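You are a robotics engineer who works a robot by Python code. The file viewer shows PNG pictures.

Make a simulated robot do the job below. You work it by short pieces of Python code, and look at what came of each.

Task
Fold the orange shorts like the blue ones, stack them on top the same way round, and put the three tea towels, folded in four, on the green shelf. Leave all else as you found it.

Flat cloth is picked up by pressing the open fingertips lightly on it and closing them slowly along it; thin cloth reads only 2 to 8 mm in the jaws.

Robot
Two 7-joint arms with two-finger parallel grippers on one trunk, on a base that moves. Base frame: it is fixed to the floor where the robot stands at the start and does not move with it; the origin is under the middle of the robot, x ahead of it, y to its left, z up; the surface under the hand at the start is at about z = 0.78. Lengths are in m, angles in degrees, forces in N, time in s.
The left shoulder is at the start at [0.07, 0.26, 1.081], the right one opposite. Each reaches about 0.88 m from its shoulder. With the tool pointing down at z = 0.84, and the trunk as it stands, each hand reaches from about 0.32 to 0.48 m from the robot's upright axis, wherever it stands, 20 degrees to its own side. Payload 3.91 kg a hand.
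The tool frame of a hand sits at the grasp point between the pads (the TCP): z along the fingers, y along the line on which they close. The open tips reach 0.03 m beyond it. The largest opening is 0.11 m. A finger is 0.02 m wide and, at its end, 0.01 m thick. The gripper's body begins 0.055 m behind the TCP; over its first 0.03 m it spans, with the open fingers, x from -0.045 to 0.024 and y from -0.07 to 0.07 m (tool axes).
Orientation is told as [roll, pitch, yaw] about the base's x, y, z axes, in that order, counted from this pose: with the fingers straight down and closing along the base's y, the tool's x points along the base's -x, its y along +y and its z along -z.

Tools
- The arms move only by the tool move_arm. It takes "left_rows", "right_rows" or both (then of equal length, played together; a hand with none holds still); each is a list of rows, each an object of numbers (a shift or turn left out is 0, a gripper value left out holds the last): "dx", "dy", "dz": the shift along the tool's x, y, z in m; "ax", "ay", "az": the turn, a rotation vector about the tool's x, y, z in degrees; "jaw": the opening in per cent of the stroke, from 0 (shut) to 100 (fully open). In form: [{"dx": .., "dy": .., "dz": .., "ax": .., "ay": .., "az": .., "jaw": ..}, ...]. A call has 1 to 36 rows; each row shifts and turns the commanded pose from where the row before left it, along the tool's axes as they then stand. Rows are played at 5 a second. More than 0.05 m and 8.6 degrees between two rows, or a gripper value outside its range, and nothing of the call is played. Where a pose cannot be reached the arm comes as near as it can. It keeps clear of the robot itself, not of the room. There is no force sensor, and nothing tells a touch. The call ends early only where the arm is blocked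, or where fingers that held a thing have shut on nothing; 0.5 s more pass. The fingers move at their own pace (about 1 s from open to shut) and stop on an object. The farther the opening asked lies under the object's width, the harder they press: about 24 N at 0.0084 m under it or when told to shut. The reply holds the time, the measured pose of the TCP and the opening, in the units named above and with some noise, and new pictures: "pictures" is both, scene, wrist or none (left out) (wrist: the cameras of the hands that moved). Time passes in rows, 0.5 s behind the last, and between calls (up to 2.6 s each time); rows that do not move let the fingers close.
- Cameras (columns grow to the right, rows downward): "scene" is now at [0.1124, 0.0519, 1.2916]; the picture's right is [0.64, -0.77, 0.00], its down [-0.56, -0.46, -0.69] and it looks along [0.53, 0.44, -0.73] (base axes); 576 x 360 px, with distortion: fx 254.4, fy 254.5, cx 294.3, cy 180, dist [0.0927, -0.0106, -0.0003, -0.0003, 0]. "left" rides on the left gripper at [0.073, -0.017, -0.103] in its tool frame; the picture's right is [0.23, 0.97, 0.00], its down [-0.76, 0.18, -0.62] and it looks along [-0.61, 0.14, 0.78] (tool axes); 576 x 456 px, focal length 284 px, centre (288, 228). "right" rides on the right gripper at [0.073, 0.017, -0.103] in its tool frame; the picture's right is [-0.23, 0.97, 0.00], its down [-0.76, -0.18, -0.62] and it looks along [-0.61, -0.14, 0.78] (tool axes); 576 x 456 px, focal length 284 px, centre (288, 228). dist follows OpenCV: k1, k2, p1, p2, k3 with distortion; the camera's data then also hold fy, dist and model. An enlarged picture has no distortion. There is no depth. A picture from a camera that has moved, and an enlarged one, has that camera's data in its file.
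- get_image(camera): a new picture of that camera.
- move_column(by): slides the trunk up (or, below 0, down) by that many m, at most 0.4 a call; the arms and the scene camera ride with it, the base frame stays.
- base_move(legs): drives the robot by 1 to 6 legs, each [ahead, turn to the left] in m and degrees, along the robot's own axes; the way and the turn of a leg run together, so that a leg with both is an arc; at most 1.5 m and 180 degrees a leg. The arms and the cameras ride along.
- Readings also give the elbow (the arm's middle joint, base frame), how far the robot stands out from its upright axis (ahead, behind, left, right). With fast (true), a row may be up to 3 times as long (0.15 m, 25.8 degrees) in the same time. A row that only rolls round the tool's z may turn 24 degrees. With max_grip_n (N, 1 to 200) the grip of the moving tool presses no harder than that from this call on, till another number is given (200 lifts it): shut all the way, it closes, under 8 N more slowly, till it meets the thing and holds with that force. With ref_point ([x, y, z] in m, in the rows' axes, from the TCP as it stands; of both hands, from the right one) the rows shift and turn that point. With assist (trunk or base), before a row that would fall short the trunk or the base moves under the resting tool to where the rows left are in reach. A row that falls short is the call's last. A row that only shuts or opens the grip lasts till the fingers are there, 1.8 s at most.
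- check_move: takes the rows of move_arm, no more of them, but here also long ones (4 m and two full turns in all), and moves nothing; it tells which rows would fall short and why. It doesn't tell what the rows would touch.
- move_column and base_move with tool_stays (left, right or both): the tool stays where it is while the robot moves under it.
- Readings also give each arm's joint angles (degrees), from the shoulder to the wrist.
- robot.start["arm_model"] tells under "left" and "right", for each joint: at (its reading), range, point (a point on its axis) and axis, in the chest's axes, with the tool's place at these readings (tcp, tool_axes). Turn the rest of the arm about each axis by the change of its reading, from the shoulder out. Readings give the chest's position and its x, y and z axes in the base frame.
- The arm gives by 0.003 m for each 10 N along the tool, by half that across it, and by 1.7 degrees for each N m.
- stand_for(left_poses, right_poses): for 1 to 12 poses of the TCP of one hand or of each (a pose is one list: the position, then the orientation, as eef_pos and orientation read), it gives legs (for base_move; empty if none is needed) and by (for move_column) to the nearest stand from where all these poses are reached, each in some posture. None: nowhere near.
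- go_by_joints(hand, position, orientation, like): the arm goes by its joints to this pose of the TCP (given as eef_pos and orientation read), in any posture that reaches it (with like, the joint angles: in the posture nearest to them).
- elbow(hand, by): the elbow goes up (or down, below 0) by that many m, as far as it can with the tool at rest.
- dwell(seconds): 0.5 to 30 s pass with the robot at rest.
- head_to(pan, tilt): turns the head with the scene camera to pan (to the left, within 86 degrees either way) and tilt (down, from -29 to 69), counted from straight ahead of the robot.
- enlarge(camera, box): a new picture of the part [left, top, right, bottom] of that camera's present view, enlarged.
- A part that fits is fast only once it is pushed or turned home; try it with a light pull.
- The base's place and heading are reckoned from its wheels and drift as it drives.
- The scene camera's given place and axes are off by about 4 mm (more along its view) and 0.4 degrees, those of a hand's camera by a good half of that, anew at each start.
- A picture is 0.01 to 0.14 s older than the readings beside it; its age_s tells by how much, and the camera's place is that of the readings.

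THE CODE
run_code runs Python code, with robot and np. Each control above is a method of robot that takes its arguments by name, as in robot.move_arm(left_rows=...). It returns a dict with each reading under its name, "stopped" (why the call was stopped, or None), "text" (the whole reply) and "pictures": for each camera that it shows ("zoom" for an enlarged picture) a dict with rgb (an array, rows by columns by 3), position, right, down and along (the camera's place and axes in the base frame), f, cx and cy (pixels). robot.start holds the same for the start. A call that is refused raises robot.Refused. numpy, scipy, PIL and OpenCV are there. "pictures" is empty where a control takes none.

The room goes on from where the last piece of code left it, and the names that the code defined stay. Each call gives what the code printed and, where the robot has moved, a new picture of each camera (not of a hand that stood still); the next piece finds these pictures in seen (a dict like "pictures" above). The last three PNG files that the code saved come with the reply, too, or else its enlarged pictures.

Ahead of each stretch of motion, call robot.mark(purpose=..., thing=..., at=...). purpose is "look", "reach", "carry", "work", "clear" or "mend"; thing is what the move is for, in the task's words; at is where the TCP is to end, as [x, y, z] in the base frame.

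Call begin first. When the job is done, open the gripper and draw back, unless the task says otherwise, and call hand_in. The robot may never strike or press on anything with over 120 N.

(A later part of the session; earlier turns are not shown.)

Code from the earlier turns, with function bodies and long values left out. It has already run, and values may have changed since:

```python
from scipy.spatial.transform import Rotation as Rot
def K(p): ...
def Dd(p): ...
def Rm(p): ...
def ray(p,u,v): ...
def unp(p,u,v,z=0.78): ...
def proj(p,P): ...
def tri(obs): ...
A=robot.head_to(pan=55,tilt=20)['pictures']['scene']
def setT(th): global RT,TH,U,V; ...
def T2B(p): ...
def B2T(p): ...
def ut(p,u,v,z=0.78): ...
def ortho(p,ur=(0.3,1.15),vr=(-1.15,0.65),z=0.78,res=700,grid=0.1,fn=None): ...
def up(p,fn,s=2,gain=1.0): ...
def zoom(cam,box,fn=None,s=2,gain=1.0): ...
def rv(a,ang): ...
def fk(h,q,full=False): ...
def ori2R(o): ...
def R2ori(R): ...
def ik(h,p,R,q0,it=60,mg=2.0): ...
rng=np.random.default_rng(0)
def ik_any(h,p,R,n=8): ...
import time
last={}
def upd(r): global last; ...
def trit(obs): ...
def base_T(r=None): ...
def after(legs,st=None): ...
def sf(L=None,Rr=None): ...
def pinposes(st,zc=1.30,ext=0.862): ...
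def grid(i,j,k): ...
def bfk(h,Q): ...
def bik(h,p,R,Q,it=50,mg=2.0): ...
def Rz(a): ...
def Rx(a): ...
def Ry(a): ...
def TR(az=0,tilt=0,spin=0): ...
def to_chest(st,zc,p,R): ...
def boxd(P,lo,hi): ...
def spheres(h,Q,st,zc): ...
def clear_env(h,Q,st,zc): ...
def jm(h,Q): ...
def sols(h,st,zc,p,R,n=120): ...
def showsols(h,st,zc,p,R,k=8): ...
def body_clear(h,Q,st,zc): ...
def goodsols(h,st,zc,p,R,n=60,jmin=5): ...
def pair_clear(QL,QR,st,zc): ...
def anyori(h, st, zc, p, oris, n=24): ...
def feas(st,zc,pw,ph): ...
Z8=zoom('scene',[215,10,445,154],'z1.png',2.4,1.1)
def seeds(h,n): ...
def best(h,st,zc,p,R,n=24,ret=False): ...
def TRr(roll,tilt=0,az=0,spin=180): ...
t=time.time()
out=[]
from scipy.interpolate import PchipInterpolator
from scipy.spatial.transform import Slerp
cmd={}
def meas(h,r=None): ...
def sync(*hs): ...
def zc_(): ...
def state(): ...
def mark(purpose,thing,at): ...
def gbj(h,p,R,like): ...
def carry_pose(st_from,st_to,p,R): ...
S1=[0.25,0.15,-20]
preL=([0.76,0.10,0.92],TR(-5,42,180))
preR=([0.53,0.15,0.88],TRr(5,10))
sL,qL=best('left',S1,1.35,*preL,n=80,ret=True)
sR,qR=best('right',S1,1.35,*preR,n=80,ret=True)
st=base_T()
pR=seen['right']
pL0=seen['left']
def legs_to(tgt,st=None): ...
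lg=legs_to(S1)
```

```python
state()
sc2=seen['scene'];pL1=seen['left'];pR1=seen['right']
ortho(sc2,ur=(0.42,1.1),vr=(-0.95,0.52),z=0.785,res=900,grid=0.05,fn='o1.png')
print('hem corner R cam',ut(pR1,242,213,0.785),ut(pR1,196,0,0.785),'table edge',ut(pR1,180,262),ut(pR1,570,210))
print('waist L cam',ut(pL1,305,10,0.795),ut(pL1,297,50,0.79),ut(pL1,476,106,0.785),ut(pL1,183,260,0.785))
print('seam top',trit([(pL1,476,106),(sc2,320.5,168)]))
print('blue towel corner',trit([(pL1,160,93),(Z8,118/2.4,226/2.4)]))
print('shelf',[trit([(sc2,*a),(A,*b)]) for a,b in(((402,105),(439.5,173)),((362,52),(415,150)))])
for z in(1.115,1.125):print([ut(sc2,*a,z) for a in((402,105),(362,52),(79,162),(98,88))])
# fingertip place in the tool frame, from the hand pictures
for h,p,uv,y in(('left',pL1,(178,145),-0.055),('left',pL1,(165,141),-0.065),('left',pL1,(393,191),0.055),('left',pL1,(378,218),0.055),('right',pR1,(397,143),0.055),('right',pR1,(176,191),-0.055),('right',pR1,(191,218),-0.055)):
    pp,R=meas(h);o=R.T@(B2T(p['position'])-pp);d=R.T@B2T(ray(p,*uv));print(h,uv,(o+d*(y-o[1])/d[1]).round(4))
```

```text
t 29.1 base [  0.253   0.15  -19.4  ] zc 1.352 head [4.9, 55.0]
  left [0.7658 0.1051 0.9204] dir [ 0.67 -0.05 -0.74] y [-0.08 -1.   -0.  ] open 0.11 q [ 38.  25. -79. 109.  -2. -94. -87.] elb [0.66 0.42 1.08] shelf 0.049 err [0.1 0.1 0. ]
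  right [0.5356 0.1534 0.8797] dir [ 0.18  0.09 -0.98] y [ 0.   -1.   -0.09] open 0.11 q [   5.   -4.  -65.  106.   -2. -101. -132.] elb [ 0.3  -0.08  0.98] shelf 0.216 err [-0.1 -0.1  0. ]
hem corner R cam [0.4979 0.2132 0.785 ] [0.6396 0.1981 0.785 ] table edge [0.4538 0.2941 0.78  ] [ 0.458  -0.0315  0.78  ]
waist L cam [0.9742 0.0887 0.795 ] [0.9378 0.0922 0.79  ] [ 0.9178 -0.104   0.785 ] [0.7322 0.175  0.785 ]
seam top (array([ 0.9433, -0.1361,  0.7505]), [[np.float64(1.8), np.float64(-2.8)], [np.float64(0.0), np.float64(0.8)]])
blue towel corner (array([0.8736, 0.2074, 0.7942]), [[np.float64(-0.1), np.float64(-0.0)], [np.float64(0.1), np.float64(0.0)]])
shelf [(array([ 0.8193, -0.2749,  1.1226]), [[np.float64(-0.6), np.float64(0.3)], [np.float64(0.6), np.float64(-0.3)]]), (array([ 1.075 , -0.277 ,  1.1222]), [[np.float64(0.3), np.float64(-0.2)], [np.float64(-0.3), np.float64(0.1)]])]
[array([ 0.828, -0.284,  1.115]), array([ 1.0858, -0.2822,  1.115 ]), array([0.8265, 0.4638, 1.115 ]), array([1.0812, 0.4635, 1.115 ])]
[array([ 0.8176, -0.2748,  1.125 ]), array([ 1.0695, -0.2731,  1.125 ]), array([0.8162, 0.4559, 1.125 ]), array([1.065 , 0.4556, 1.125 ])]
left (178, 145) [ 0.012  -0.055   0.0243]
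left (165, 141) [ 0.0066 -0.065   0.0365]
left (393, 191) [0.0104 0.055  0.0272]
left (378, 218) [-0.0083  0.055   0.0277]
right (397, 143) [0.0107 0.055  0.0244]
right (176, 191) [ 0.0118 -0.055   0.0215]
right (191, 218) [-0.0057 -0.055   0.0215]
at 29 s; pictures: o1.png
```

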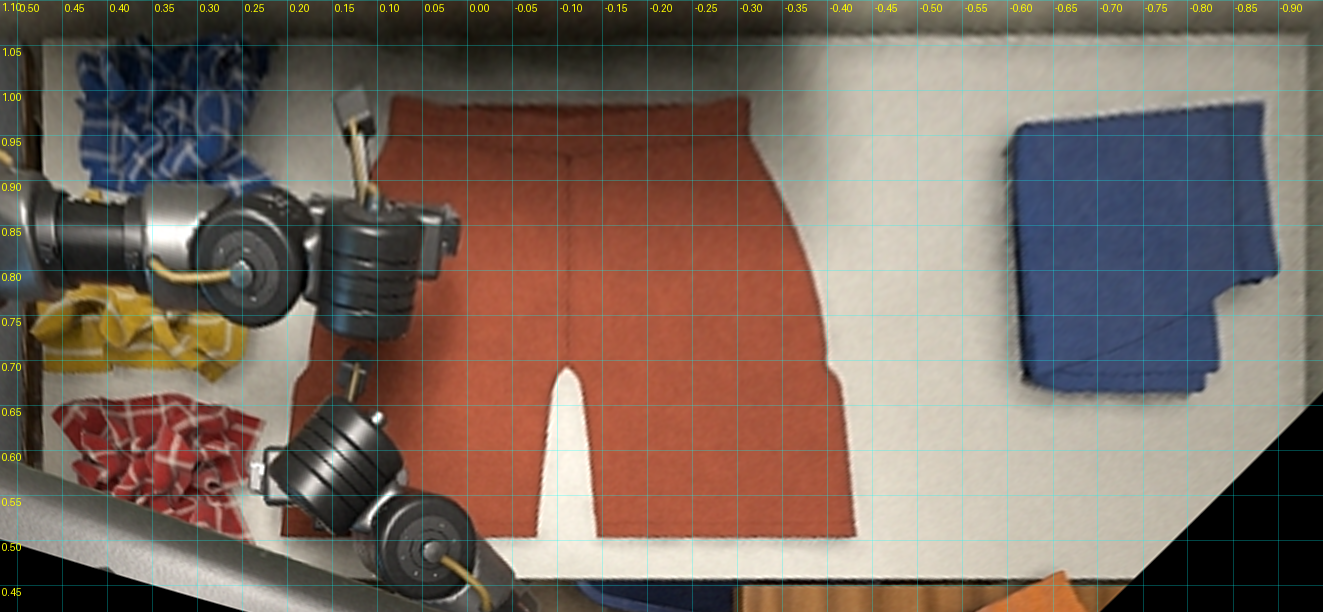

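```python
def W(p=None,R=None,jaw=None,n=None): return dict(p=None if p is None else np.array(p,float),R=R,jaw=jaw,n=n)
def J(m): return 100*m/0.11
def ang(Ra,Rb): return np.degrees(np.linalg.norm(Rot.from_matrix(Ra.T@Rb).as_rotvec()))
def build(paths,v=0.035,w=7.0,lim=(0.049,8.4)):
    hs=list(paths);K_=max(len(paths[h]) for h in hs);full={}
    for h in hs:
        cur=dict(cmd[h]);seq=[cur]
        for k in range(K_):
            wp=paths[h][k] if k<len(paths[h]) else W()
            cur={key:(wp[key] if wp[key] is not None else cur[key]) for key in('p','R','jaw')};cur['n']=wp['n'];seq.append(cur)
        full[h]=seq
    ns=[]
    for k in range(K_):
        fixed=[full[h][k+1]['n'] for h in hs if full[h][k+1]['n']]
        need=max(max(np.linalg.norm(full[h][k+1]['p']-full[h][k]['p'])/v,ang(full[h][k]['R'],full[h][k+1]['R'])/w) for h in hs)
        ns.append(max(fixed) if fixed else max(1,int(np.ceil(need))))
    for it in range(40):
        T=np.r_[0,np.cumsum(ns)];ts=np.arange(T[-1]+1);out={};bad=set()
        for h in hs:
            s=full[h];P=np.array([x['p'] for x in s])
            Pp=PchipInterpolator(T,P)(ts) if K_>1 else np.array([np.interp(ts,T,P[:,i]) for i in range(3)]).T
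            Rs=Slerp(T,Rot.from_matrix(np.array([x['R'] for x in s])))(ts).as_matrix();Js=np.interp(ts,T,[x['jaw'] for x in s])
            out[h]=(Pp,Rs,Js)
            for i in range(len(ts)-1):
                if np.linalg.norm(Pp[i+1]-Pp[i])>lim[0] or ang(Rs[i],Rs[i+1])>lim[1]: bad.add(int(np.searchsorted(T,i,side='right')-1))
        if not bad:break
        for b in bad: ns[b]+=1
    return out
def rows_of(P,Rs,Js):
    rows=[]
    for i in range(len(P)-1):
        d=Rs[i].T@(P[i+1]-P[i]);a=np.degrees(Rot.from_matrix(Rs[i].T@Rs[i+1]).as_rotvec())
        rows.append(dict(dx=float(d[0]),dy=float(d[1]),dz=float(d[2]),ax=float(a[0]),ay=float(a[1]),az=float(a[2]),jaw=float(np.clip(Js[i+1],0,100))))
    return rows
def sim(out,st=None,zc=None,q0=None,verbose=True):
    st=base_T() if st is None else st;zc=zc_() if zc is None else zc;Qs={}
    for h in('left','right'):
        q=np.array(q0[h] if q0 else last[h+'_joint angles'],float)[None]
        if h not in out: Qs[h]=np.repeat(q,len(next(iter(out.values()))[0]),0);continue
        L=[];E=[]
        for p,R in zip(out[h][0],out[h][1]):
            q,e=bik(h,*to_chest(st,zc,p,R),q,it=15,mg=3);L.append(q[0]);E.append(e[0])
        Qs[h]=np.array(L);cs,ct=clear_env(h,Qs[h],st,zc)
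        if verbose: print(' sim',h,'ikerr %.4f shelf %.3f tab %.3f body %.3f jm %.0f'%(max(E),cs.min(),ct.min(),body_clear(h,Qs[h],st,zc).min(),jm(h,Qs[h]).min()),'qend',Qs[h][-1].round())
    d=np.diag(pair_clear(Qs['left'],Qs['right'],st,zc))
    if verbose: print(' sim pair min %.3f at %d/%d, after start %.3f'%(d.min(),d.argmin(),len(d),d[min(3,len(d)-1):].min()))
    return Qs
def go(L=None,R=None,v=0.035,w=7.0,dry=False,check=True,pictures=None,fast=False,**kw):
    paths={h:x for h,x in(('left',L),('right',R)) if x}
    out=build(paths,v,w,(0.148,25) if fast else (0.049,8.4));rows={h:rows_of(*out[h]) for h in out};n=len(next(iter(rows.values())))
    if dry: print('rows',n);sim(out)
    if check or dry:
        c=robot.check_move(**{h+'_rows':rows[h][:36] for h in rows})['text']
        if dry or 'every row is in reach' not in c: print('check:',c)
        if dry: return out
        if 'every row is in reach' not in c: raise RuntimeError('not in reach')
    for a in range(0,n,36):
        k=dict(kw)
        if pictures:k['pictures']=pictures
        if fast:k['fast']=True
        r=upd(robot.move_arm(**{h+'_rows':rows[h][a:a+36] for h in rows},**k));b=min(n,a+36)
        for h in rows: cmd[h]=dict(p=out[h][0][b].copy(),R=out[h][1][b].copy(),jaw=float(out[h][2][b]))
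        if r['stopped']: print(r['text']);sync(*rows);raise RuntimeError('stopped')
    return r
ZT=0.78
def tipz(R): return 0.03*abs(R[2,2])+0.01*abs(R[2,0])
def tcp_at(tip,R,dz=0.0):
    # TCP such that the fingertips' lowest edge is at tip (u,v) and dz over the table
    lo=R[:,2]*0.03+R[:,0]*0.01*(-np.sign(R[2,0]) if abs(R[2,0])>0.1 else 0)
    return np.array([tip[0]-lo[0],tip[1]-lo[1],ZT+dz+tipz(R)])
RL=TR(0,42,180);RR=TR(0,10,180)
gL=tcp_at([0.952,0.073],RL);gR=tcp_at([0.522,0.193],RR);print(gL,gR)
pl=[W(gL+[-0.03,0,0.05],RL,J(0.052)),W(gL+[0,0,0.022],n=2)]
pr=[W(gR+[0,0,0.04],RR,J(0.05)),W(gR+[0,0,0.014],n=2)]
go(pl,pr,dry=True)
mark('reach','orange shorts',gL)
go(pl,pr);state()
```

```text
[0.93935753 0.073      0.80898565] [0.52663863 0.193      0.81128071]
rows 7
 sim left ikerr 0.0001 shelf 0.029 tab 0.070 body 0.077 jm 22 qend [ 43.  11. -68.  58.  -3. -61. -95.]
 sim right ikerr 0.0003 shelf 0.211 tab 0.087 body 0.040 jm 14 qend [  10.   -7.  -76.   91.   -2.  -95. -121.]
 sim pair min -0.004 at 0/8, after start 0.062
check: right hand would fall short: row 5 (row 5: the arm would meet the robot's body; short by 0.009 m and 1.0 degrees; another posture of the arm reaches the last pose; with assist the robot looks for a place from which the rows are in reach)
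check: right hand would fall short: row 5 (row 5: the arm would meet the robot's body; short by 0.009 m and 1.0 degrees; another posture of the arm reaches the last pose; with assist the robot looks for a place from which the rows are in reach)
Traceback (most recent call last):
  File "code21", line 78, in <module>
    go(pl,pr);state()
    ~~^^^^^^^
  File "code21", line 57, in go
    if 'every row is in reach' not in c: raise RuntimeError('not in reach')
                                         ^^^^^^^^^^^^^^^^^^^^^^^^^^^^^^^^^^
RuntimeError: not in reach
at 29 s; pictures: scene
```

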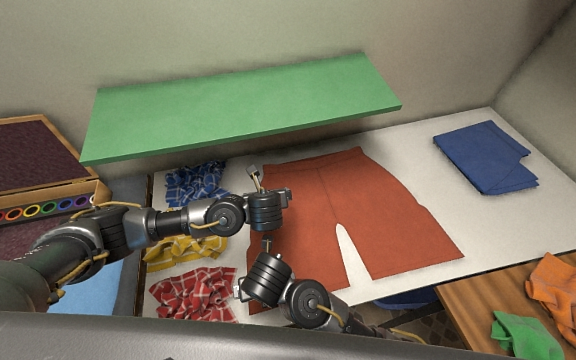

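```python
def chk(L=None,R=None,v=0.045,w=8.0):
    paths={h:x for h,x in(('left',L),('right',R)) if x}
    out=build(paths,v,w);rows={h:rows_of(*out[h]) for h in out}
    return len(next(iter(rows.values()))),robot.check_move(**{h+'_rows':rows[h][:36] for h in rows})['text']
for az,tilt in((0,5),(0,0),(0,-8),(0,-15),(0,-25),(20,10),(35,15),(45,25),(-15,-10)):
    RR=TR(az,tilt,180);gR=tcp_at([0.522,0.193],RR)
    print(az,tilt,chk(pl,[W(gR+[0,0,0.04],RR,J(0.05)),W(gR+[0,0,-0.004],n=3),W(gR+[0,-0.015,-0.004],n=2),W(gR+[0,-0.05,0.07],TRr(20,max(tilt,0)),n=5)]))
```

```text
0 5 (15, "right hand would fall short: row 4, 5, 14, 15 (row 4: the arm would meet the robot's body; short by 0.01 m and 1.0 degrees; another posture of the arm reaches the last pose; with assist the robot looks for a place from which the rows are in reach)")
0 0 (15, "right hand would fall short: row 3, 4, 5, 14, 15 (row 3: the arm would meet the robot's body; short by 0.012 m and 2.0 degrees; another posture of the arm reaches the last pose; with assist the robot looks for a place from which the rows are in reach)")
0 -8 (15, "right hand would fall short: row 2, 3, 4, 5, 14, 15 (row 2: the arm would meet the robot's body; short by 0.01 m and 3.0 degrees; another posture of the arm reaches the last pose; with assist the robot looks for a place from which the rows are in reach)")
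0 -15 (15, "right hand would fall short: row 2, 3, 4, 5, 7, 8, 15 (row 2: the arm would meet the robot's body; short by 0.012 m and 5.0 degrees; another posture of the arm reaches the last pose; with assist the robot looks for a place from which the rows are in reach)")
0 -25 (15, "right hand would fall short: row 2, 3, 4, 5, 6, 7, 8 (row 2: the arm would meet the robot's body; short by 0.012 m and 7.0 degrees; another posture of the arm reaches the last pose; with assist the robot looks for a place from which the rows are in reach)")
20 10 (15, 'every row is in reach')
35 15 (15, 'every row is in reach')
45 25 (17, 'every row is in reach')
-15 -10 (15, "right hand would fall short: row 2, 3, 4, 5, 14, 15 (row 2: the arm would meet the robot's body; short by 0.01 m and 4.0 degrees; another posture of the arm reaches the last pose; with assist the robot looks for a place from which the rows are in reach)")
at 29 s; pictures: scene
```

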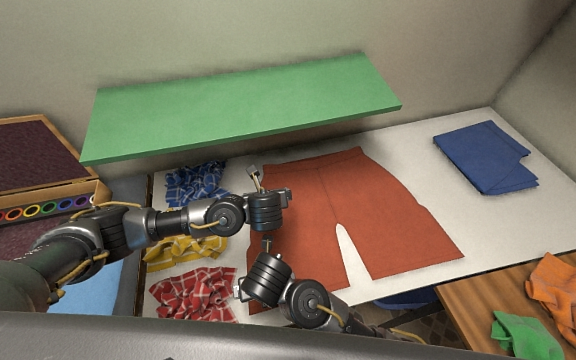

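```python
RR=TR(20,12,180);gR=tcp_at([0.53,0.193],RR)
pr=[W(gR+[0,0,0.04],RR,J(0.05)),W(gR+[0,0,0.012],n=2)]
mark('reach','orange shorts',gL)
go(pl,pr);state()
```

```text
t 31.0 base [  0.253   0.15  -19.4  ] zc 1.352 head [4.9, 55.0]
  left [0.9397 0.0738 0.8314] dir [ 0.67  0.   -0.74] y [ 0. -1. -0.] open 0.0524 q [ 43.  11. -70.  59.  -4. -62. -92.] elb [0.68 0.33 1.08] shelf 0.044 err [0.4 0.8 0.4]
  right [0.5331 0.1934 0.823 ] dir [ 0.19  0.07 -0.98] y [ 0.34 -0.94 -0.  ] open 0.0498 q [   9.   -6.  -72.   93.  -10.  -91. -137.] elb [ 0.32 -0.07  0.98] shelf 0.244 err [-0.2 -0.8 -0.4]
at 31 s; pictures: scene, right, left
```

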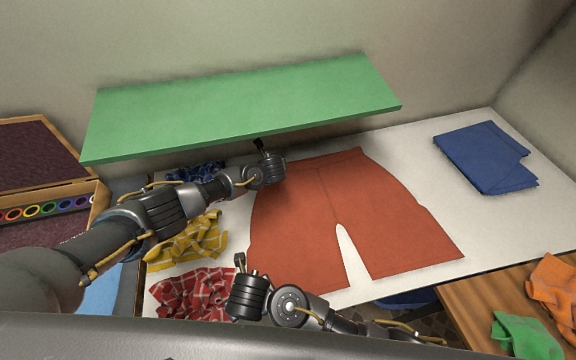

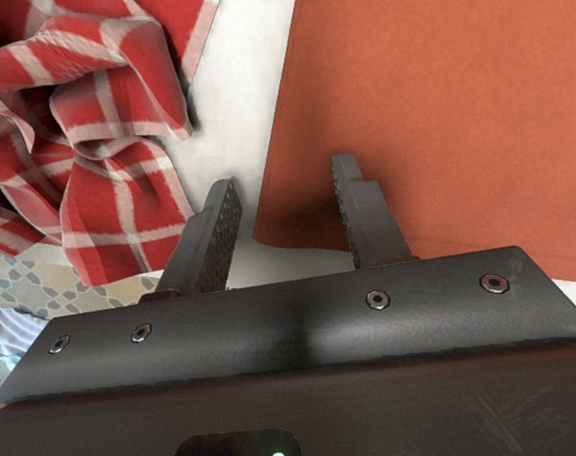

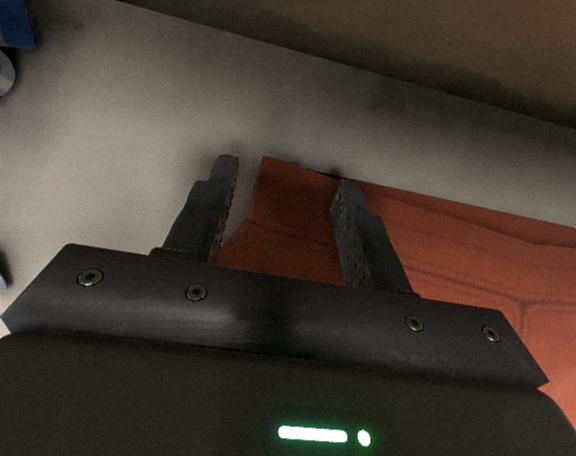

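```python
pL2=seen['left'];pR2=seen['right']
print('waist corner',trit([(pL1,306,8),(pL2,263,156)]),'band low',trit([(pL1,297,50),(pL2,247,218)]),'seam',trit([(pL1,476,106),(pL2,521,303)]))
print('hem',trit([(pR1,242,212),(pR2,254,238)]),'red',trit([(pR1,176,152),(pR2,190,136)]))
print('back edge',ut(pL2,120,0),ut(pL2,575,127))
za=zoom('right',[190,130,400,290],'z1.png',2,1.1);zb=zoom('left',[180,120,400,290],'z2.png',2,1.6)
```

```text
waist corner (array([0.976 , 0.0887, 0.7955]), [[np.float64(-0.7), np.float64(-0.3)], [np.float64(1.1), np.float64(0.6)]]) band low (array([0.9399, 0.0919, 0.787 ]), [[np.float64(-0.0), np.float64(-0.0)], [np.float64(0.0), np.float64(0.0)]]) seam (array([ 0.9173, -0.1032,  0.7856]), [[np.float64(-0.2), np.float64(0.1)], [np.float64(0.3), np.float64(-0.0)]])
hem (array([0.5007, 0.2109, 0.7909]), [[np.float64(-0.2), np.float64(0.8)], [np.float64(0.5), np.float64(-1.0)]]) red (array([0.5555, 0.2487, 0.787 ]), [[np.float64(0.1), np.float64(2.4)], [np.float64(0.9), np.float64(-3.4)]])
back edge [1.0556 0.1901 0.78  ] [ 1.0554 -0.1387  0.78  ]
at 31 s; pictures: z1.png, z2.png
```

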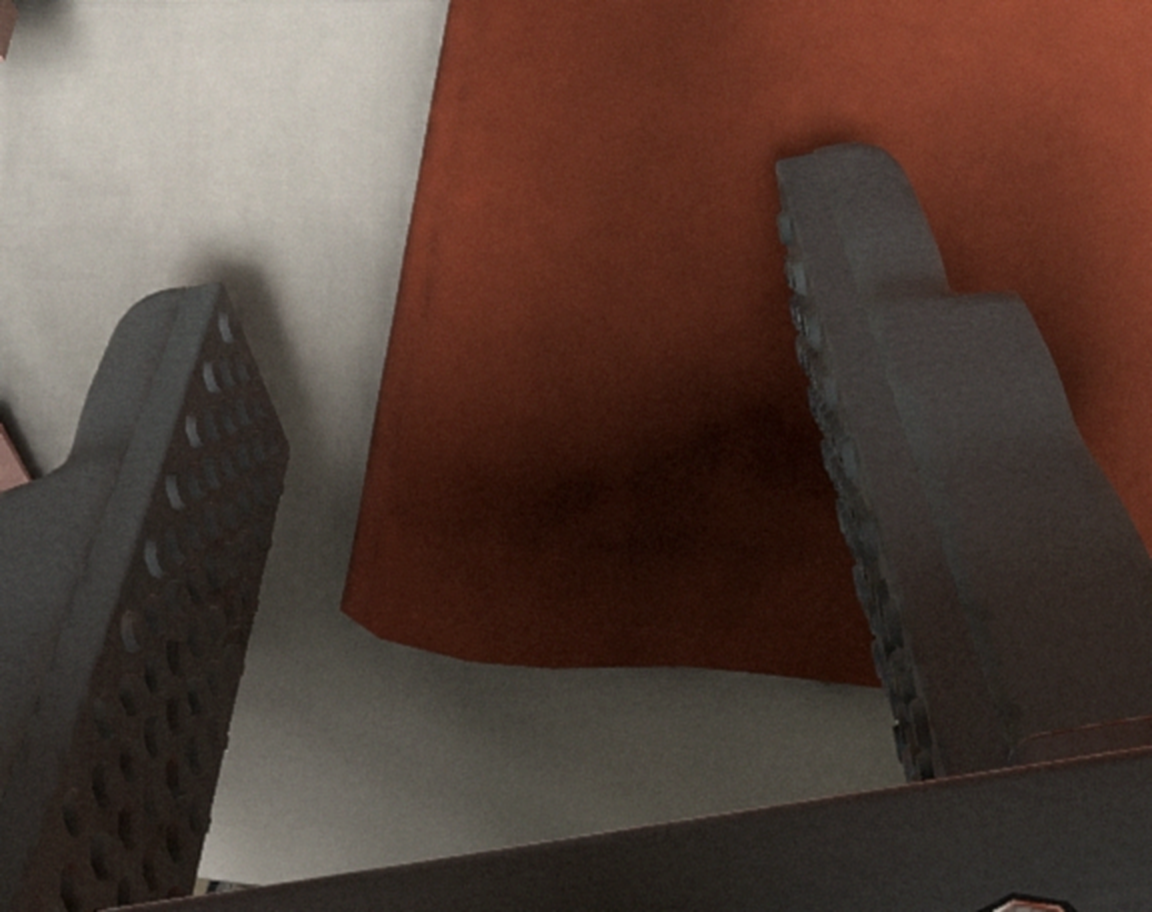

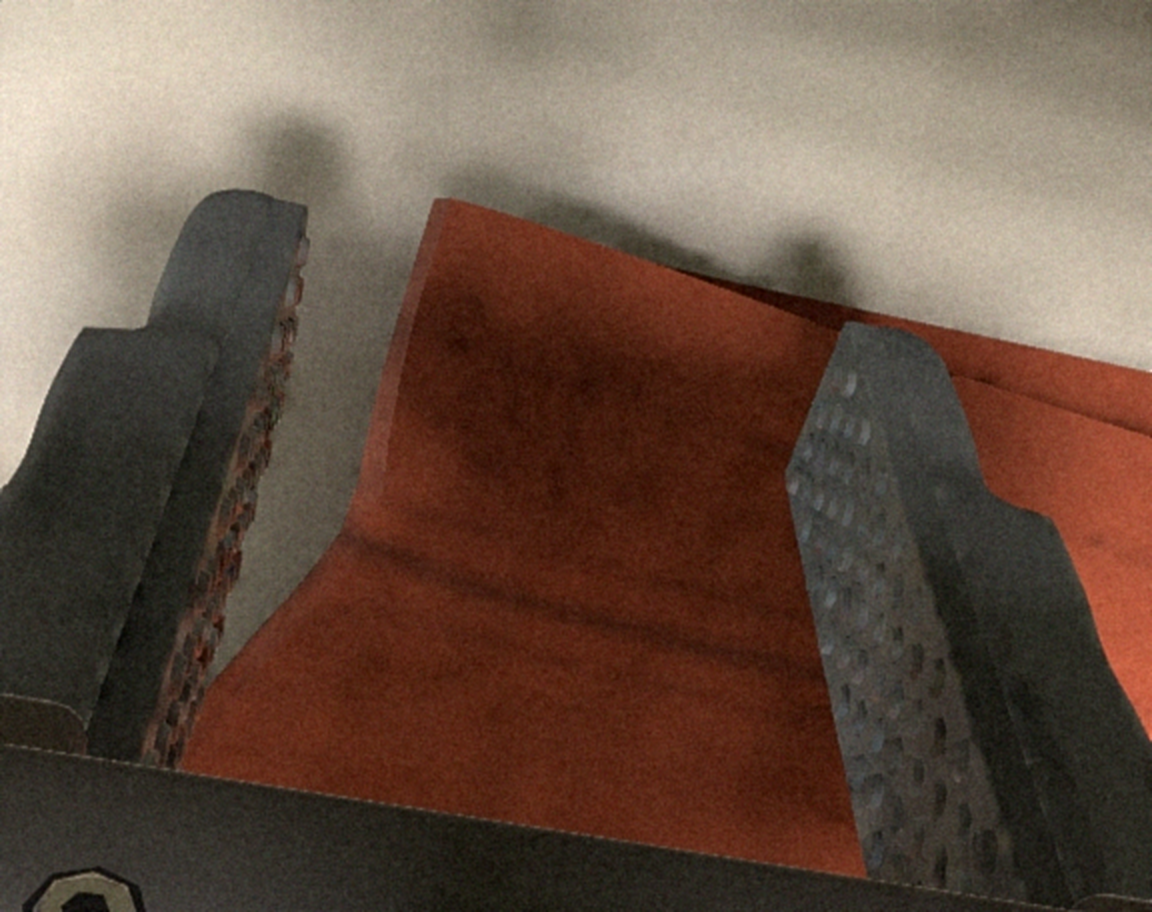

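```python
mark('reach','orange shorts',gL)
go([W(gL+[0,-0.002,0.0],n=3)],[W(gR+[0,-0.001,0.0],n=3)]);state()
za=zoom('right',[190,130,400,290],'z1.png',1.5,1.1);zb=zoom('left',[180,120,400,290],'z2.png',1.5,1.6)
```

```text
t 32.0 base [  0.253   0.15  -19.4  ] zc 1.352 head [4.9, 55.0]
  left [0.9392 0.0717 0.8104] dir [ 0.67  0.   -0.74] y [ 0.01 -1.   -0.  ] open 0.0521 q [ 43.   9. -72.  53.  -2. -58. -91.] elb [0.67 0.31 1.08] shelf 0.058 err [-0.2  0.7  1.4]
  right [0.5329 0.1935 0.8135] dir [ 0.2   0.07 -0.98] y [ 0.34 -0.94 -0.  ] open 0.0496 q [   9.   -5.  -72.   91.  -10.  -89. -136.] elb [ 0.32 -0.08  0.98] shelf 0.249 err [-0.4  0.3  2.1]
at 32 s; pictures: scene, right, left, z1.png, z2.png
```

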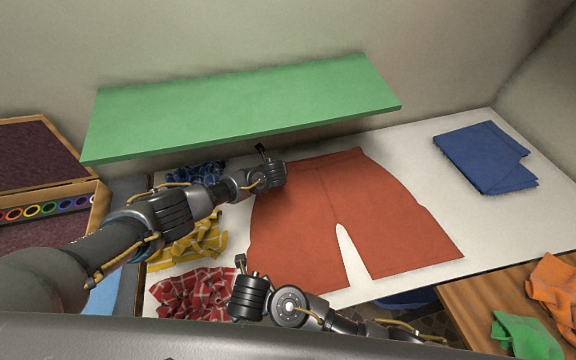

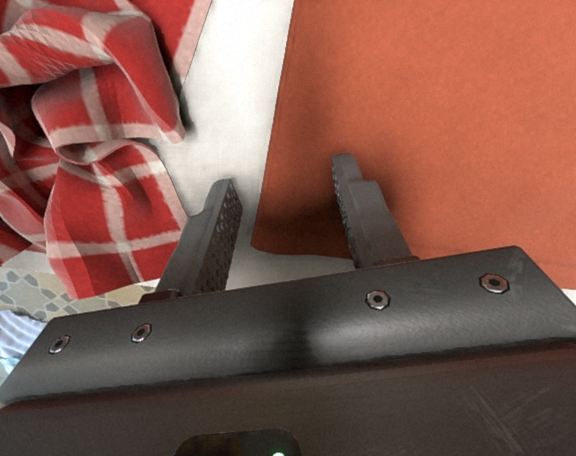

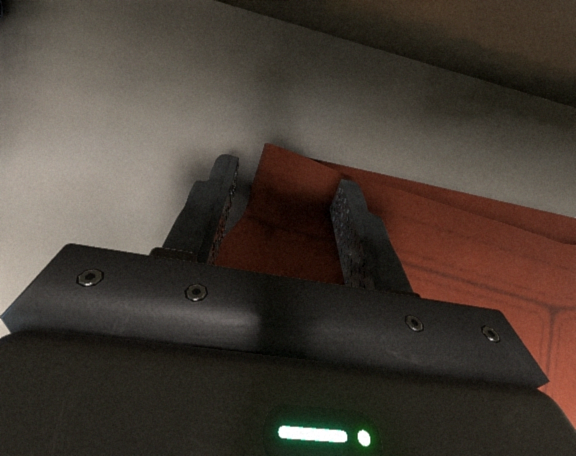

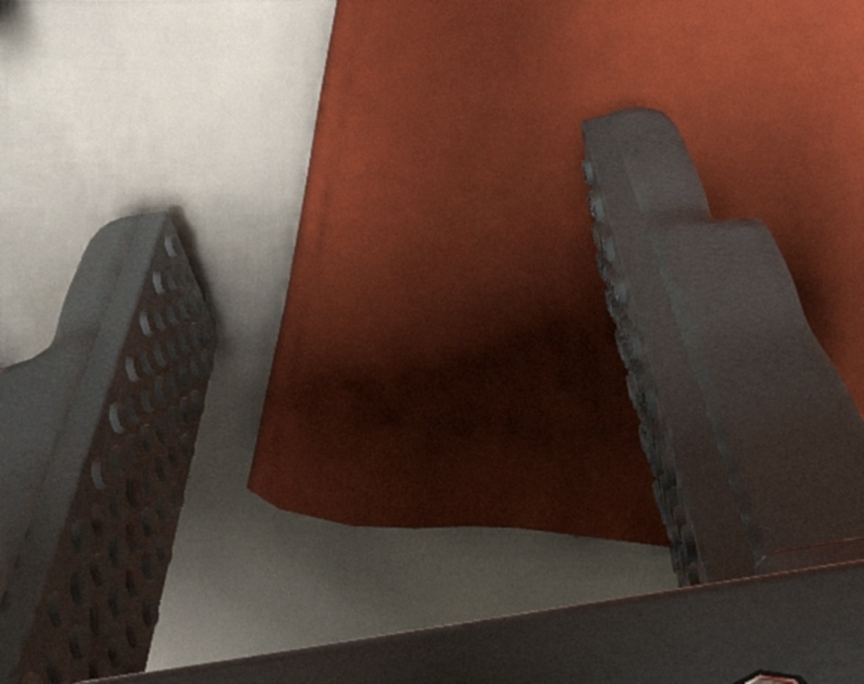

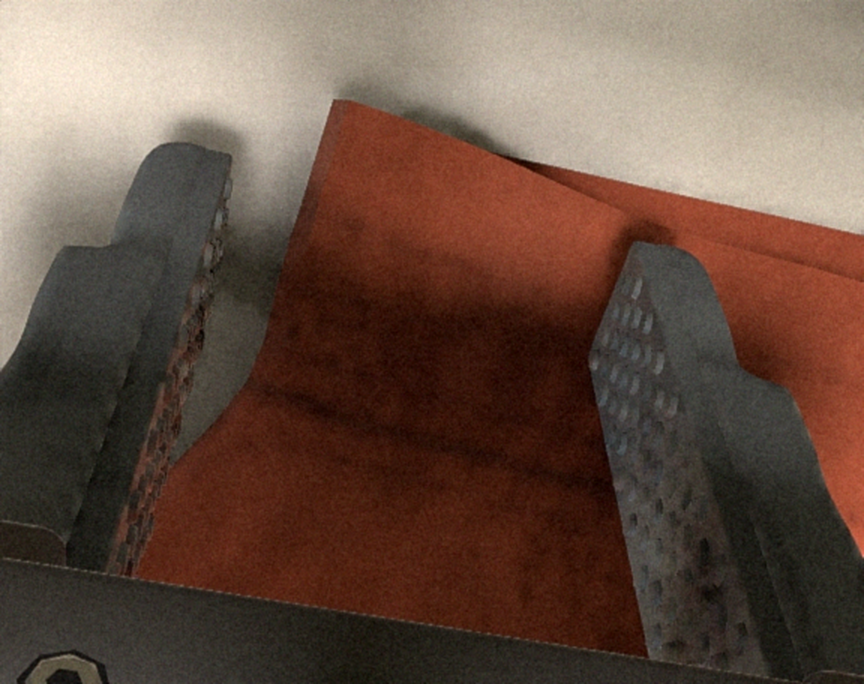

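```python
mark('work','orange shorts',gL+[0,-0.04,0.04])
yl=cmd['left']['R'][:,1];yr=cmd['right']['R'][:,1]
a=cmd['left']['p']+0.019*yl;b=cmd['right']['p']+0.019*yr
go([W(a,jaw=J(0.010),n=7),W(jaw=0,n=1)],[W(b,jaw=J(0.010),n=7),W(jaw=0,n=1)]);state()
za=zoom('right',[190,110,400,290],'z1.png',1.5,1.1);zb=zoom('left',[180,110,400,290],'z2.png',1.5,1.6)
```

```text
t 35.0 base [  0.253   0.15  -19.5  ] zc 1.352 head [4.9, 55.0]
  left [0.9385 0.052  0.811 ] dir [ 0.67  0.   -0.74] y [ 0.01 -1.    0.01] open 0.0046 q [ 44.   6. -72.  48.  -2. -56. -91.] elb [0.67 0.29 1.09] shelf 0.057 err [-0.8 -0.   2. ]
  right [0.5396 0.1757 0.814 ] dir [ 0.2   0.08 -0.98] y [ 0.34 -0.94 -0.01] open 0.0087 q [   8.   -4.  -69.   93.  -12.  -89. -138.] elb [ 0.31 -0.08  0.98] shelf 0.242 err [-0.2  0.4  2.6]
at 35 s; pictures: scene, right, left, z1.png, z2.png
```

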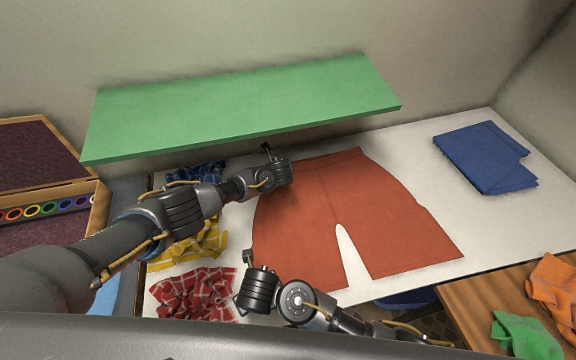

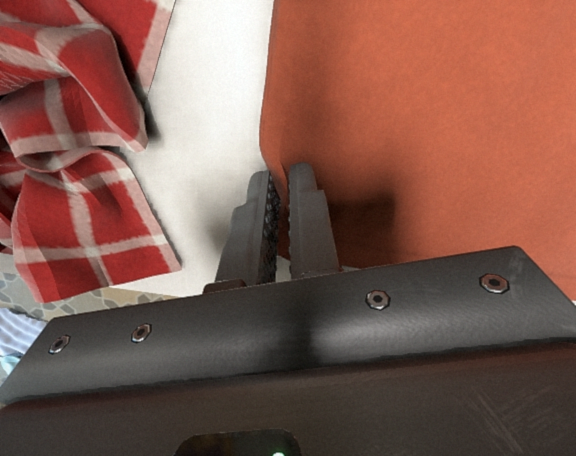

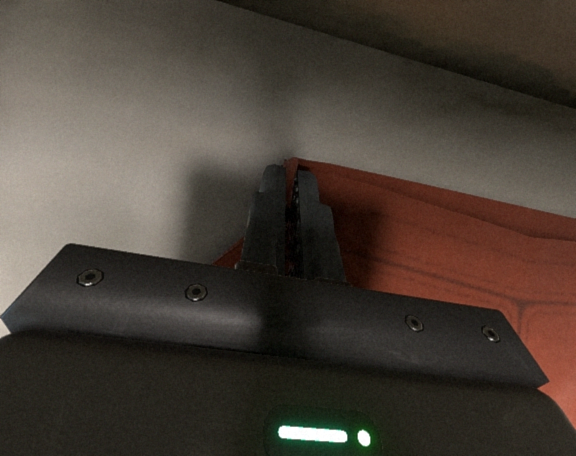

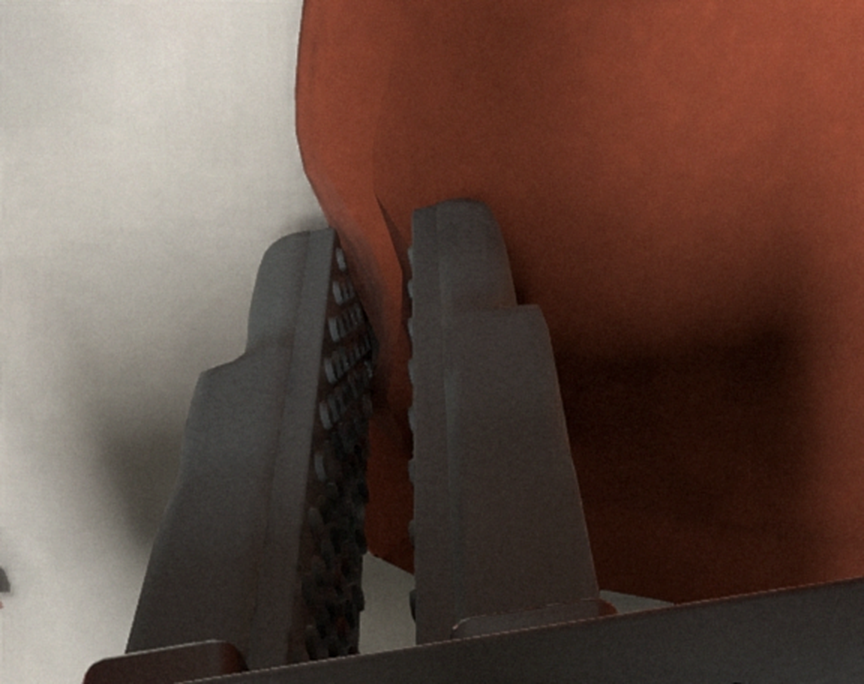

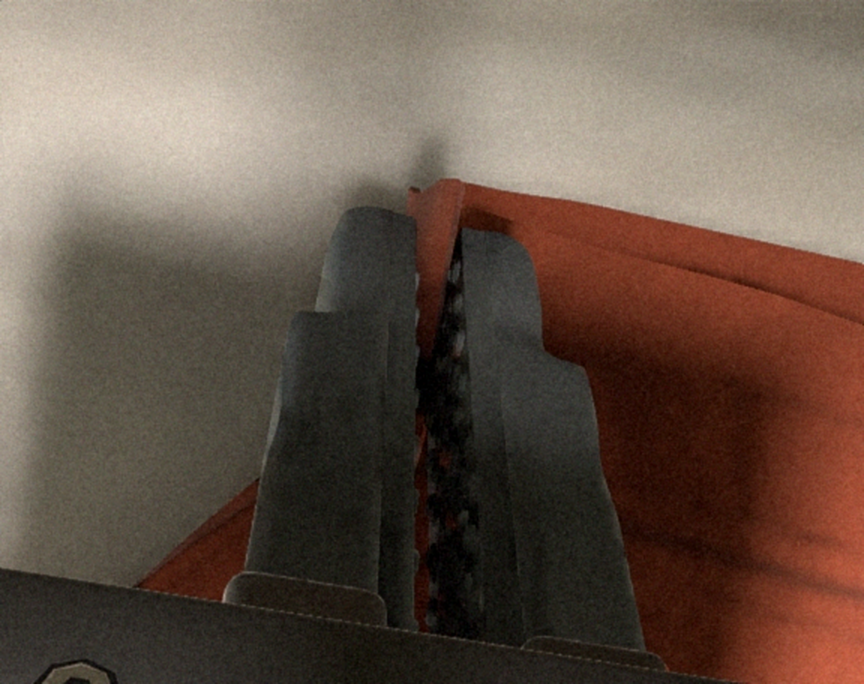

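```python
def simbase(legs,q0,poses,st=None,zc=None,n=8):
    st=np.array(base_T() if st is None else st,float);zc=zc_() if zc is None else zc;q={h:np.array(q0[h],float)[None] for h in q0};w={h:[0,9,9,99] for h in q0};pm=9
    for d,t in legs:
        for k in range(n):
            u,v,hd=st;dd=d/n;tt=t/n;st=np.array([u+dd*np.cos(np.radians(hd+tt/2)),v+dd*np.sin(np.radians(hd+tt/2)),hd+tt])
            for h in poses:
                q[h],e=bik(h,*to_chest(st,zc,*poses[h]),q[h],it=15,mg=3);cs,ct=clear_env(h,q[h],st,zc)
                w[h]=[max(w[h][0],e[0]),min(w[h][1],cs[0]),min(w[h][2],body_clear(h,q[h],st,zc)[0]),min(w[h][3],jm(h,q[h]).min())]
            pm=min(pm,pair_clear(q['left'],q['right'],st,zc)[0,0])
    print(' base ->',st.round(3),{h:np.round(w[h],3).tolist() for h in poses},'pair %.3f'%pm,{h:q[h][0].round().tolist() for h in q})
    return st,{h:q[h][0] for h in q}
pl=[W([0.938,0.04,0.84],TR(-3,44,180)),W([0.938,-0.02,0.875],TR(-10,50,180))]
pr=[W([0.54,0.155,0.855],TRr(8,12,18)),W([0.54,0.0,0.945],TRr(20,12,10))]
out=go(pl,pr,v=0.025,dry=True);Q=sim(out,verbose=False)
legs=[[0,-32],[0.14,-10]]
st2,q2=simbase(legs,{h:Q[h][-1] for h in Q},{h:(out[h][0][-1],out[h][1][-1]) for h in out})
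save=dict(cmd)
for h in out: cmd[h]=dict(p=out[h][0][-1],R=out[h][1][-1],jaw=0)
pl2=[W([0.938,-0.11,0.88],TRr(8,48,-8)),W([0.938,-0.20,0.865],TRr(18,45,-4)),W([0.938,-0.245,0.835],TRr(25,42,0))]
pr2=[W([0.54,-0.13,0.96],TRr(25,12,0)),W([0.54,-0.29,0.915],TRr(32,12,-10)),W([0.54,-0.37,0.84],TRr(35,12,-15))]
o2=build({'left':pl2,'right':pr2},0.03);sim(o2,st2,None,q2)
cmd.update(save)
```

```text
rows 10
 sim left ikerr 0.0003 shelf 0.031 tab 0.048 body 0.066 jm 27 qend [ 50.   4. -80.  54.   1. -57. -94.]
 sim right ikerr 0.0472 shelf 0.196 tab 0.073 body -0.020 jm 3 qend [ -15.  -20.  -16.  127.  -27. -107. -169.]
 sim pair min 0.080 at 1/11, after start 0.084
check: right hand would fall short: row 6, 7, 8, 9, 10 (row 6: the arm would meet the robot's body; short by 0.01 m and 1.0 degrees; another posture of the arm reaches the last pose; with assist the robot looks for a place from which the rows are in reach)
 base -> [  0.33    0.033 -61.5  ] {'left': [0.0, -0.053, 0.08, 3.0], 'right': [0.06, 0.196, -0.06, 3.0]} pair 0.129 {'left': [67.0, 60.0, -144.0, 116.0, 5.0, -86.0, -25.0], 'right': [-22.0, -20.0, -52.0, 111.0, -34.0, -105.0, -169.0]}
 sim left ikerr 0.0002 shelf -0.060 tab 0.045 body 0.111 jm 3 qend [  32.   26.  -57.   70.   15. -101. -105.]
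 sim right ikerr 0.1138 shelf 0.199 tab 0.059 body -0.060 jm 3 qend [  34.  -20.   34.   39.  -81. -104. -151.]
 sim pair min 0.136 at 0/16, after start 0.140
at 35 s; pictures: scene
```

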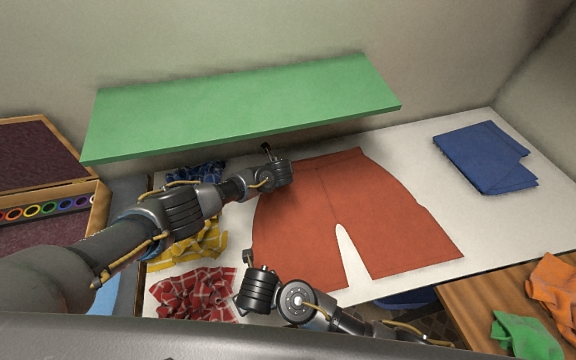

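```python
def sim_elbow(h,q,by,st=None,zc=None):
    q=np.array(q,float)[None];p0,R0_,pts,axs=bfk(h,q);z0=pts[0,3,2]
    for k in range(80):
        p,R,pts,axs=bfk(h,q);rem=z0+by-pts[0,3,2]
        if abs(rem)<0.003:break
        Jm=np.vstack([np.cross(axs[0],p[0]-pts[0]).T,axs[0].T]);n=np.linalg.svd(Jm)[2][-1]
        dz=(bfk(h,q+n[None]*0.5)[2][0,3,2]-pts[0,3,2])/0.5
        if abs(dz)<2e-4:break
        q2,e=bik(h,p0[0],R0_[0],q+n[None]*np.clip(rem/dz,-4,4),it=6,mg=3)
        if e[0]>2e-3 or jm(h,q2).min()<3.01:break
        q=q2
    return q[0]
def track(h,q,seq):
    # seq: list of (st,zc,p,R)
    q=np.array(q,float)[None];w=np.array([0,9,9,99,9.]);L=[]
    for st,zc,p,R in seq:
        q,e=bik(h,*to_chest(st,zc,p,R),q,it=8,mg=3);cs,ct=clear_env(h,q,st,zc);L.append(q[0])
        w=np.array([max(w[0],e[0]),min(w[1],cs[0]),min(w[2],body_clear(h,q,st,zc)[0]),min(w[3],jm(h,q).min()),min(w[4],ct[0])])
    return q[0],w
def seq_path(o,st,zc): return [(st,zc,p,R) for p,R in zip(o[0][1:],o[1][1:])]
def seq_base(st,legs,zc,p,R,n=6):
    out=[];st=np.array(st,float)
    for d,t in legs:
        for k in range(n):
            u,v,hd=st;dd=d/n;tt=t/n;st=np.array([u+dd*np.cos(np.radians(hd+tt/2)),v+dd*np.sin(np.radians(hd+tt/2)),hd+tt]);out.append((st,zc,p,R))
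    return out,st
def buildfrom(h,start,wps,v=0.03):
    s=cmd[h];cmd[h]=dict(p=np.array(start[0],float),R=start[1],jaw=0);o=build({h:wps},v)[h];cmd[h]=s;return o
st=base_T();zc=zc_()
for roll,tilt,az in((15,12,10),(25,12,0),(25,20,15),(35,10,0)):
  for z in(0.88,0.91):
    wps=[W([0.54,0.155,0.85],TRr(8,12,18)),W([0.54,0.08,z-0.005],TRr(roll*0.8,tilt,az))]
    o=buildfrom('right',(cmd['right']['p'],cmd['right']['R']),wps);q,w=track('right',last['right_joint angles'],seq_path(o,st,zc))
    for by in(0,0.03,0.06):
        q1=sim_elbow('right',q,by)
        o2=buildfrom('right',(o[0][-1],o[1][-1]),[W([0.54,-0.14,z],TRr(roll,tilt,az))]);q2,w2=track('right',q1,seq_path(o2,st,zc))
        print(roll,tilt,az,z,by,w.round(3),q1.round(),w2.round(3),q2.round())
```

```text
15 12 10 0.88 0 [ 0.     0.211  0.047 10.961  0.091] [ -11.   -7.  -35.  114.  -16.  -95. -161.] [ 0.069  0.211 -0.017  3.     0.108] [  -7.  -20.   17.  114.  -57.  -95. -169.]
15 12 10 0.88 0.03 [ 0.     0.211  0.047 10.961  0.091] [ -14.  -20.  -15.  112.  -61.  -97. -139.] [ 0.069  0.211 -0.017  3.     0.108] [  -7.  -20.   17.  114.  -57.  -95. -169.]
15 12 10 0.88 0.06 [ 0.     0.211  0.047 10.961  0.091] [ -14.  -20.  -15.  112.  -61.  -97. -139.] [ 0.069  0.211 -0.017  3.     0.108] [  -7.  -20.   17.  114.  -57.  -95. -169.]
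15 12 10 0.91 0 [0.    0.2   0.039 9.46  0.089] [ -11.   -9.  -35.  118.  -14. -100. -163.] [ 0.08   0.199 -0.015  3.     0.141] [  -8.  -20.   11.  120.  -51. -101. -169.]
15 12 10 0.91 0.03 [0.    0.2   0.039 9.46  0.089] [ -15.  -19.  -20.  118.  -43. -102. -152.] [ 0.08   0.199 -0.016  3.     0.141] [  -8.  -20.   11.  120.  -51. -101. -169.]
15 12 10 0.91 0.06 [0.    0.2   0.039 9.46  0.089] [ -15.  -19.  -20.  118.  -43. -102. -152.] [ 0.08   0.199 -0.016  3.     0.141] [  -8.  -20.   11.  120.  -51. -101. -169.]
25 12 0 0.88 0 [ 0.     0.215 -0.01   6.33   0.092] [ -17.  -15.  -24.  115.  -14.  -93. -166.] [ 0.089  0.211 -0.03   3.     0.109] [  -8.  -20.   13.  114.  -40.  -98. -169.]
25 12 0 0.88 0.03 [ 0.     0.215 -0.01   6.33   0.092] [ -18.  -20.  -16.  114.  -33.  -93. -156.] [ 0.089  0.211 -0.03   3.     0.109] [  -8.  -20.   13.  114.  -40.  -98. -169.]
25 12 0 0.88 0.06 [ 0.     0.215 -0.01   6.33   0.092] [ -18.  -20.  -16.  114.  -33.  -93. -156.] [ 0.089  0.211 -0.03   3.     0.109] [  -8.  -20.   13.  114.  -40.  -98. -169.]
25 12 0 0.91 0 [ 0.     0.205 -0.011  6.079  0.089] [ -16.  -16.  -26.  119.  -12.  -98. -166.] [ 0.096  0.194 -0.027  3.     0.146] [  -8.  -20.    7.  120.  -33. -105. -169.]
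25 12 0 0.91 0.03 [ 0.     0.205 -0.011  6.079  0.089] [ -18.  -19.  -21.  119.  -21.  -98. -162.] [ 0.096  0.194 -0.027  3.     0.146] [  -8.  -20.    7.  120.  -33. -105. -169.]
25 12 0 0.91 0.06 [ 0.     0.205 -0.011  6.079  0.089] [ -18.  -19.  -21.  119.  -21.  -98. -162.] [ 0.096  0.194 -0.027  3.     0.146] [  -8.  -20.    7.  120.  -33. -105. -169.]
25 20 15 0.88 0 [ 0.006  0.22  -0.044  3.     0.091] [ -22.  -20.  -12.  116.  -40.  -82. -169.] [ 0.07   0.226 -0.041  3.     0.094] [  7.  33. -21. 114. -78. -31. -95.]
25 20 15 0.88 0.03 [ 0.006  0.22  -0.044  3.     0.091] [ -22.  -20.  -12.  116.  -40.  -82. -169.] [ 0.07   0.226 -0.041  3.     0.094] [  7.  33. -21. 114. -78. -31. -95.]
25 20 15 0.88 0.06 [ 0.006  0.22  -0.044  3.     0.091] [ -22.  -20.  -12.  116.  -40.  -82. -169.] [ 0.07   0.226 -0.041  3.     0.094] [  7.  33. -21. 114. -78. -31. -95.]
25 20 15 0.91 0 [ 0.012  0.215 -0.046  3.     0.089] [ -22.  -20.  -16.  120.  -36.  -87. -169.] [ 0.116  0.221 -0.044  3.     0.104] [  -7.  -20.   26.  117.  -81.  -78. -149.]
25 20 15 0.91 0.03 [ 0.012  0.215 -0.046  3.     0.089] [ -22.  -20.  -16.  120.  -36.  -87. -169.] [ 0.116  0.221 -0.044  3.     0.104] [  -7.  -20.   26.  117.  -81.  -78. -149.]
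25 20 15 0.91 0.06 [ 0.012  0.215 -0.046  3.     0.089] [ -22.  -20.  -16.  120.  -36.  -87. -169.] [ 0.116  0.221 -0.044  3.     0.104] [  -7.  -20.   26.  117.  -81.  -78. -149.]
35 10 0 0.88 0 [ 0.024  0.214 -0.035  3.     0.092] [ -19.  -20.  -20.  114.  -15.  -93. -169.] [ 0.126  0.208 -0.032  3.     0.101] [  -6.  -20.   11.  111.  -34. -100. -169.]
35 10 0 0.88 0.03 [ 0.024  0.214 -0.035  3.     0.092] [ -19.  -20.  -20.  114.  -15.  -93. -169.] [ 0.126  0.208 -0.032  3.     0.101] [  -6.  -20.   11.  111.  -34. -100. -169.]
35 10 0 0.88 0.06 [ 0.024  0.214 -0.035  3.     0.092] [ -19.  -20.  -20.  114.  -15.  -93. -169.] [ 0.126  0.208 -0.032  3.     0.101] [  -6.  -20.   11.  111.  -34. -100. -169.]
35 10 0 0.91 0 [ 0.024  0.206 -0.031  3.     0.089] [ -18.  -20.  -23.  119.  -11.  -98. -169.] [ 0.132  0.189 -0.028  3.     0.146] [  -6.  -20.    5.  119.  -25. -108. -169.]
35 10 0 0.91 0.03 [ 0.024  0.206 -0.031  3.     0.089] [ -18.  -20.  -23.  119.  -11.  -98. -169.] [ 0.132  0.189 -0.028  3.     0.146] [  -6.  -20.    5.  119.  -25. -108. -169.]
35 10 0 0.91 0.06 [ 0.024  0.206 -0.031  3.     0.089] [ -18.  -20.  -23.  119.  -11.  -98. -169.] [ 0.132  0.189 -0.028  3.     0.146] [  -6.  -20.    5.  119.  -25. -108. -169.]
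at 35 s; pictures: none, as the robot has not moved
```

```python
pl=[W([0.938,0.04,0.84],TR(-3,44,180)),W([0.938,0.01,0.865],TR(-6,47,180)),W([0.938,-0.03,0.875],TR(-12,50,180))]
for roll,tilt,az in((0,5,0),(0,0,-20),(0,10,-30),(-10,5,-10),(-15,0,-20),(10,-10,-20),(0,-15,-10),(15,0,-35),(-10,15,-30)):
  for z in(0.89,):
    wps=[W([0.54,0.155,0.85],TRr(3,10,16)),W([0.542,0.05,z-0.005],TRr(roll*0.6,12*0.4+tilt*0.6,8+az*0.6)),W([0.545,-0.14,z],TRr(roll,tilt,az))]
    o=buildfrom('right',(cmd['right']['p'],cmd['right']['R']),wps);q,w=track('right',last['right_joint angles'],seq_path(o,st,zc))
    print(roll,tilt,az,z,w.round(3),q.round(),chk(pl,wps,v=0.03)[1][:130])
```

```text
0 5 0 0.89 [0.006 0.191 0.035 3.    0.094] [  -3.  -20.   13.  118.  -49. -112. -169.] right hand would fall short: row 12, 13 (row 12: the arm would meet the robot's body; short by 0.014 m and 1.0 degrees; another po
0 0 -20 0.89 [0.013 0.195 0.048 3.    0.094] [  -3.    1.  -16.  117.   -0. -112. -164.] right hand would fall short: row 13 (row 13: joint 6 at its end (1 is at the shoulder); short by 0.013 m and 1.0 degrees; another 
0 10 -30 0.89 [0.    0.207 0.048 7.847 0.094] [  -2.   11.  -29.  121.    8. -107. -147.] every row is in reach
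-10 5 -10 0.89 [0.002 0.193 0.048 3.    0.094] [   3.   14.  -35.  119.    3. -112. -157.] every row is in reach
-15 0 -20 0.89 [0.02  0.199 0.048 3.    0.094] [   4.   15.  -38.  116.   -0. -112. -142.] right hand would fall short: row 7, 8, 9, 11 (row 7: joint 6 at its end (1 is at the shoulder); short by 0.017 m and 2.0 degrees; 
10 -10 -20 0.89 [0.054 0.192 0.042 3.    0.094] [  -2.  -15.    6.  110.  -17. -112. -169.] right hand would fall short: row 8, 9, 10, 11, 12, 13 (row 8: joint 6 at its end (1 is at the shoulder); short by 0.018 m and 2.0 
0 -15 -10 0.89 [0.063 0.191 0.047 3.    0.094] [  -2.   -4.   -9.  108.  -11. -112. -169.] right hand would fall short: row 6, 7, 8, 9, 10, 11, 12, 13 (row 6: joint 6 at its end (1 is at the shoulder); short by 0.015 m an
15 0 -35 0.89 [0.025 0.202 0.043 3.    0.094] [  -4.  -14.    4.  115.   -0. -112. -169.] right hand would fall short: row 11, 12, 13 (row 11: joint 6 at its end (1 is at the shoulder); short by 0.007 m and 1.0 degrees; 
-10 15 -30 0.89 [0.    0.211 0.048 5.516 0.094] [  10.   24.  -52.  121.    2. -106. -119.] every row is in reach
at 35 s; pictures: scene
```

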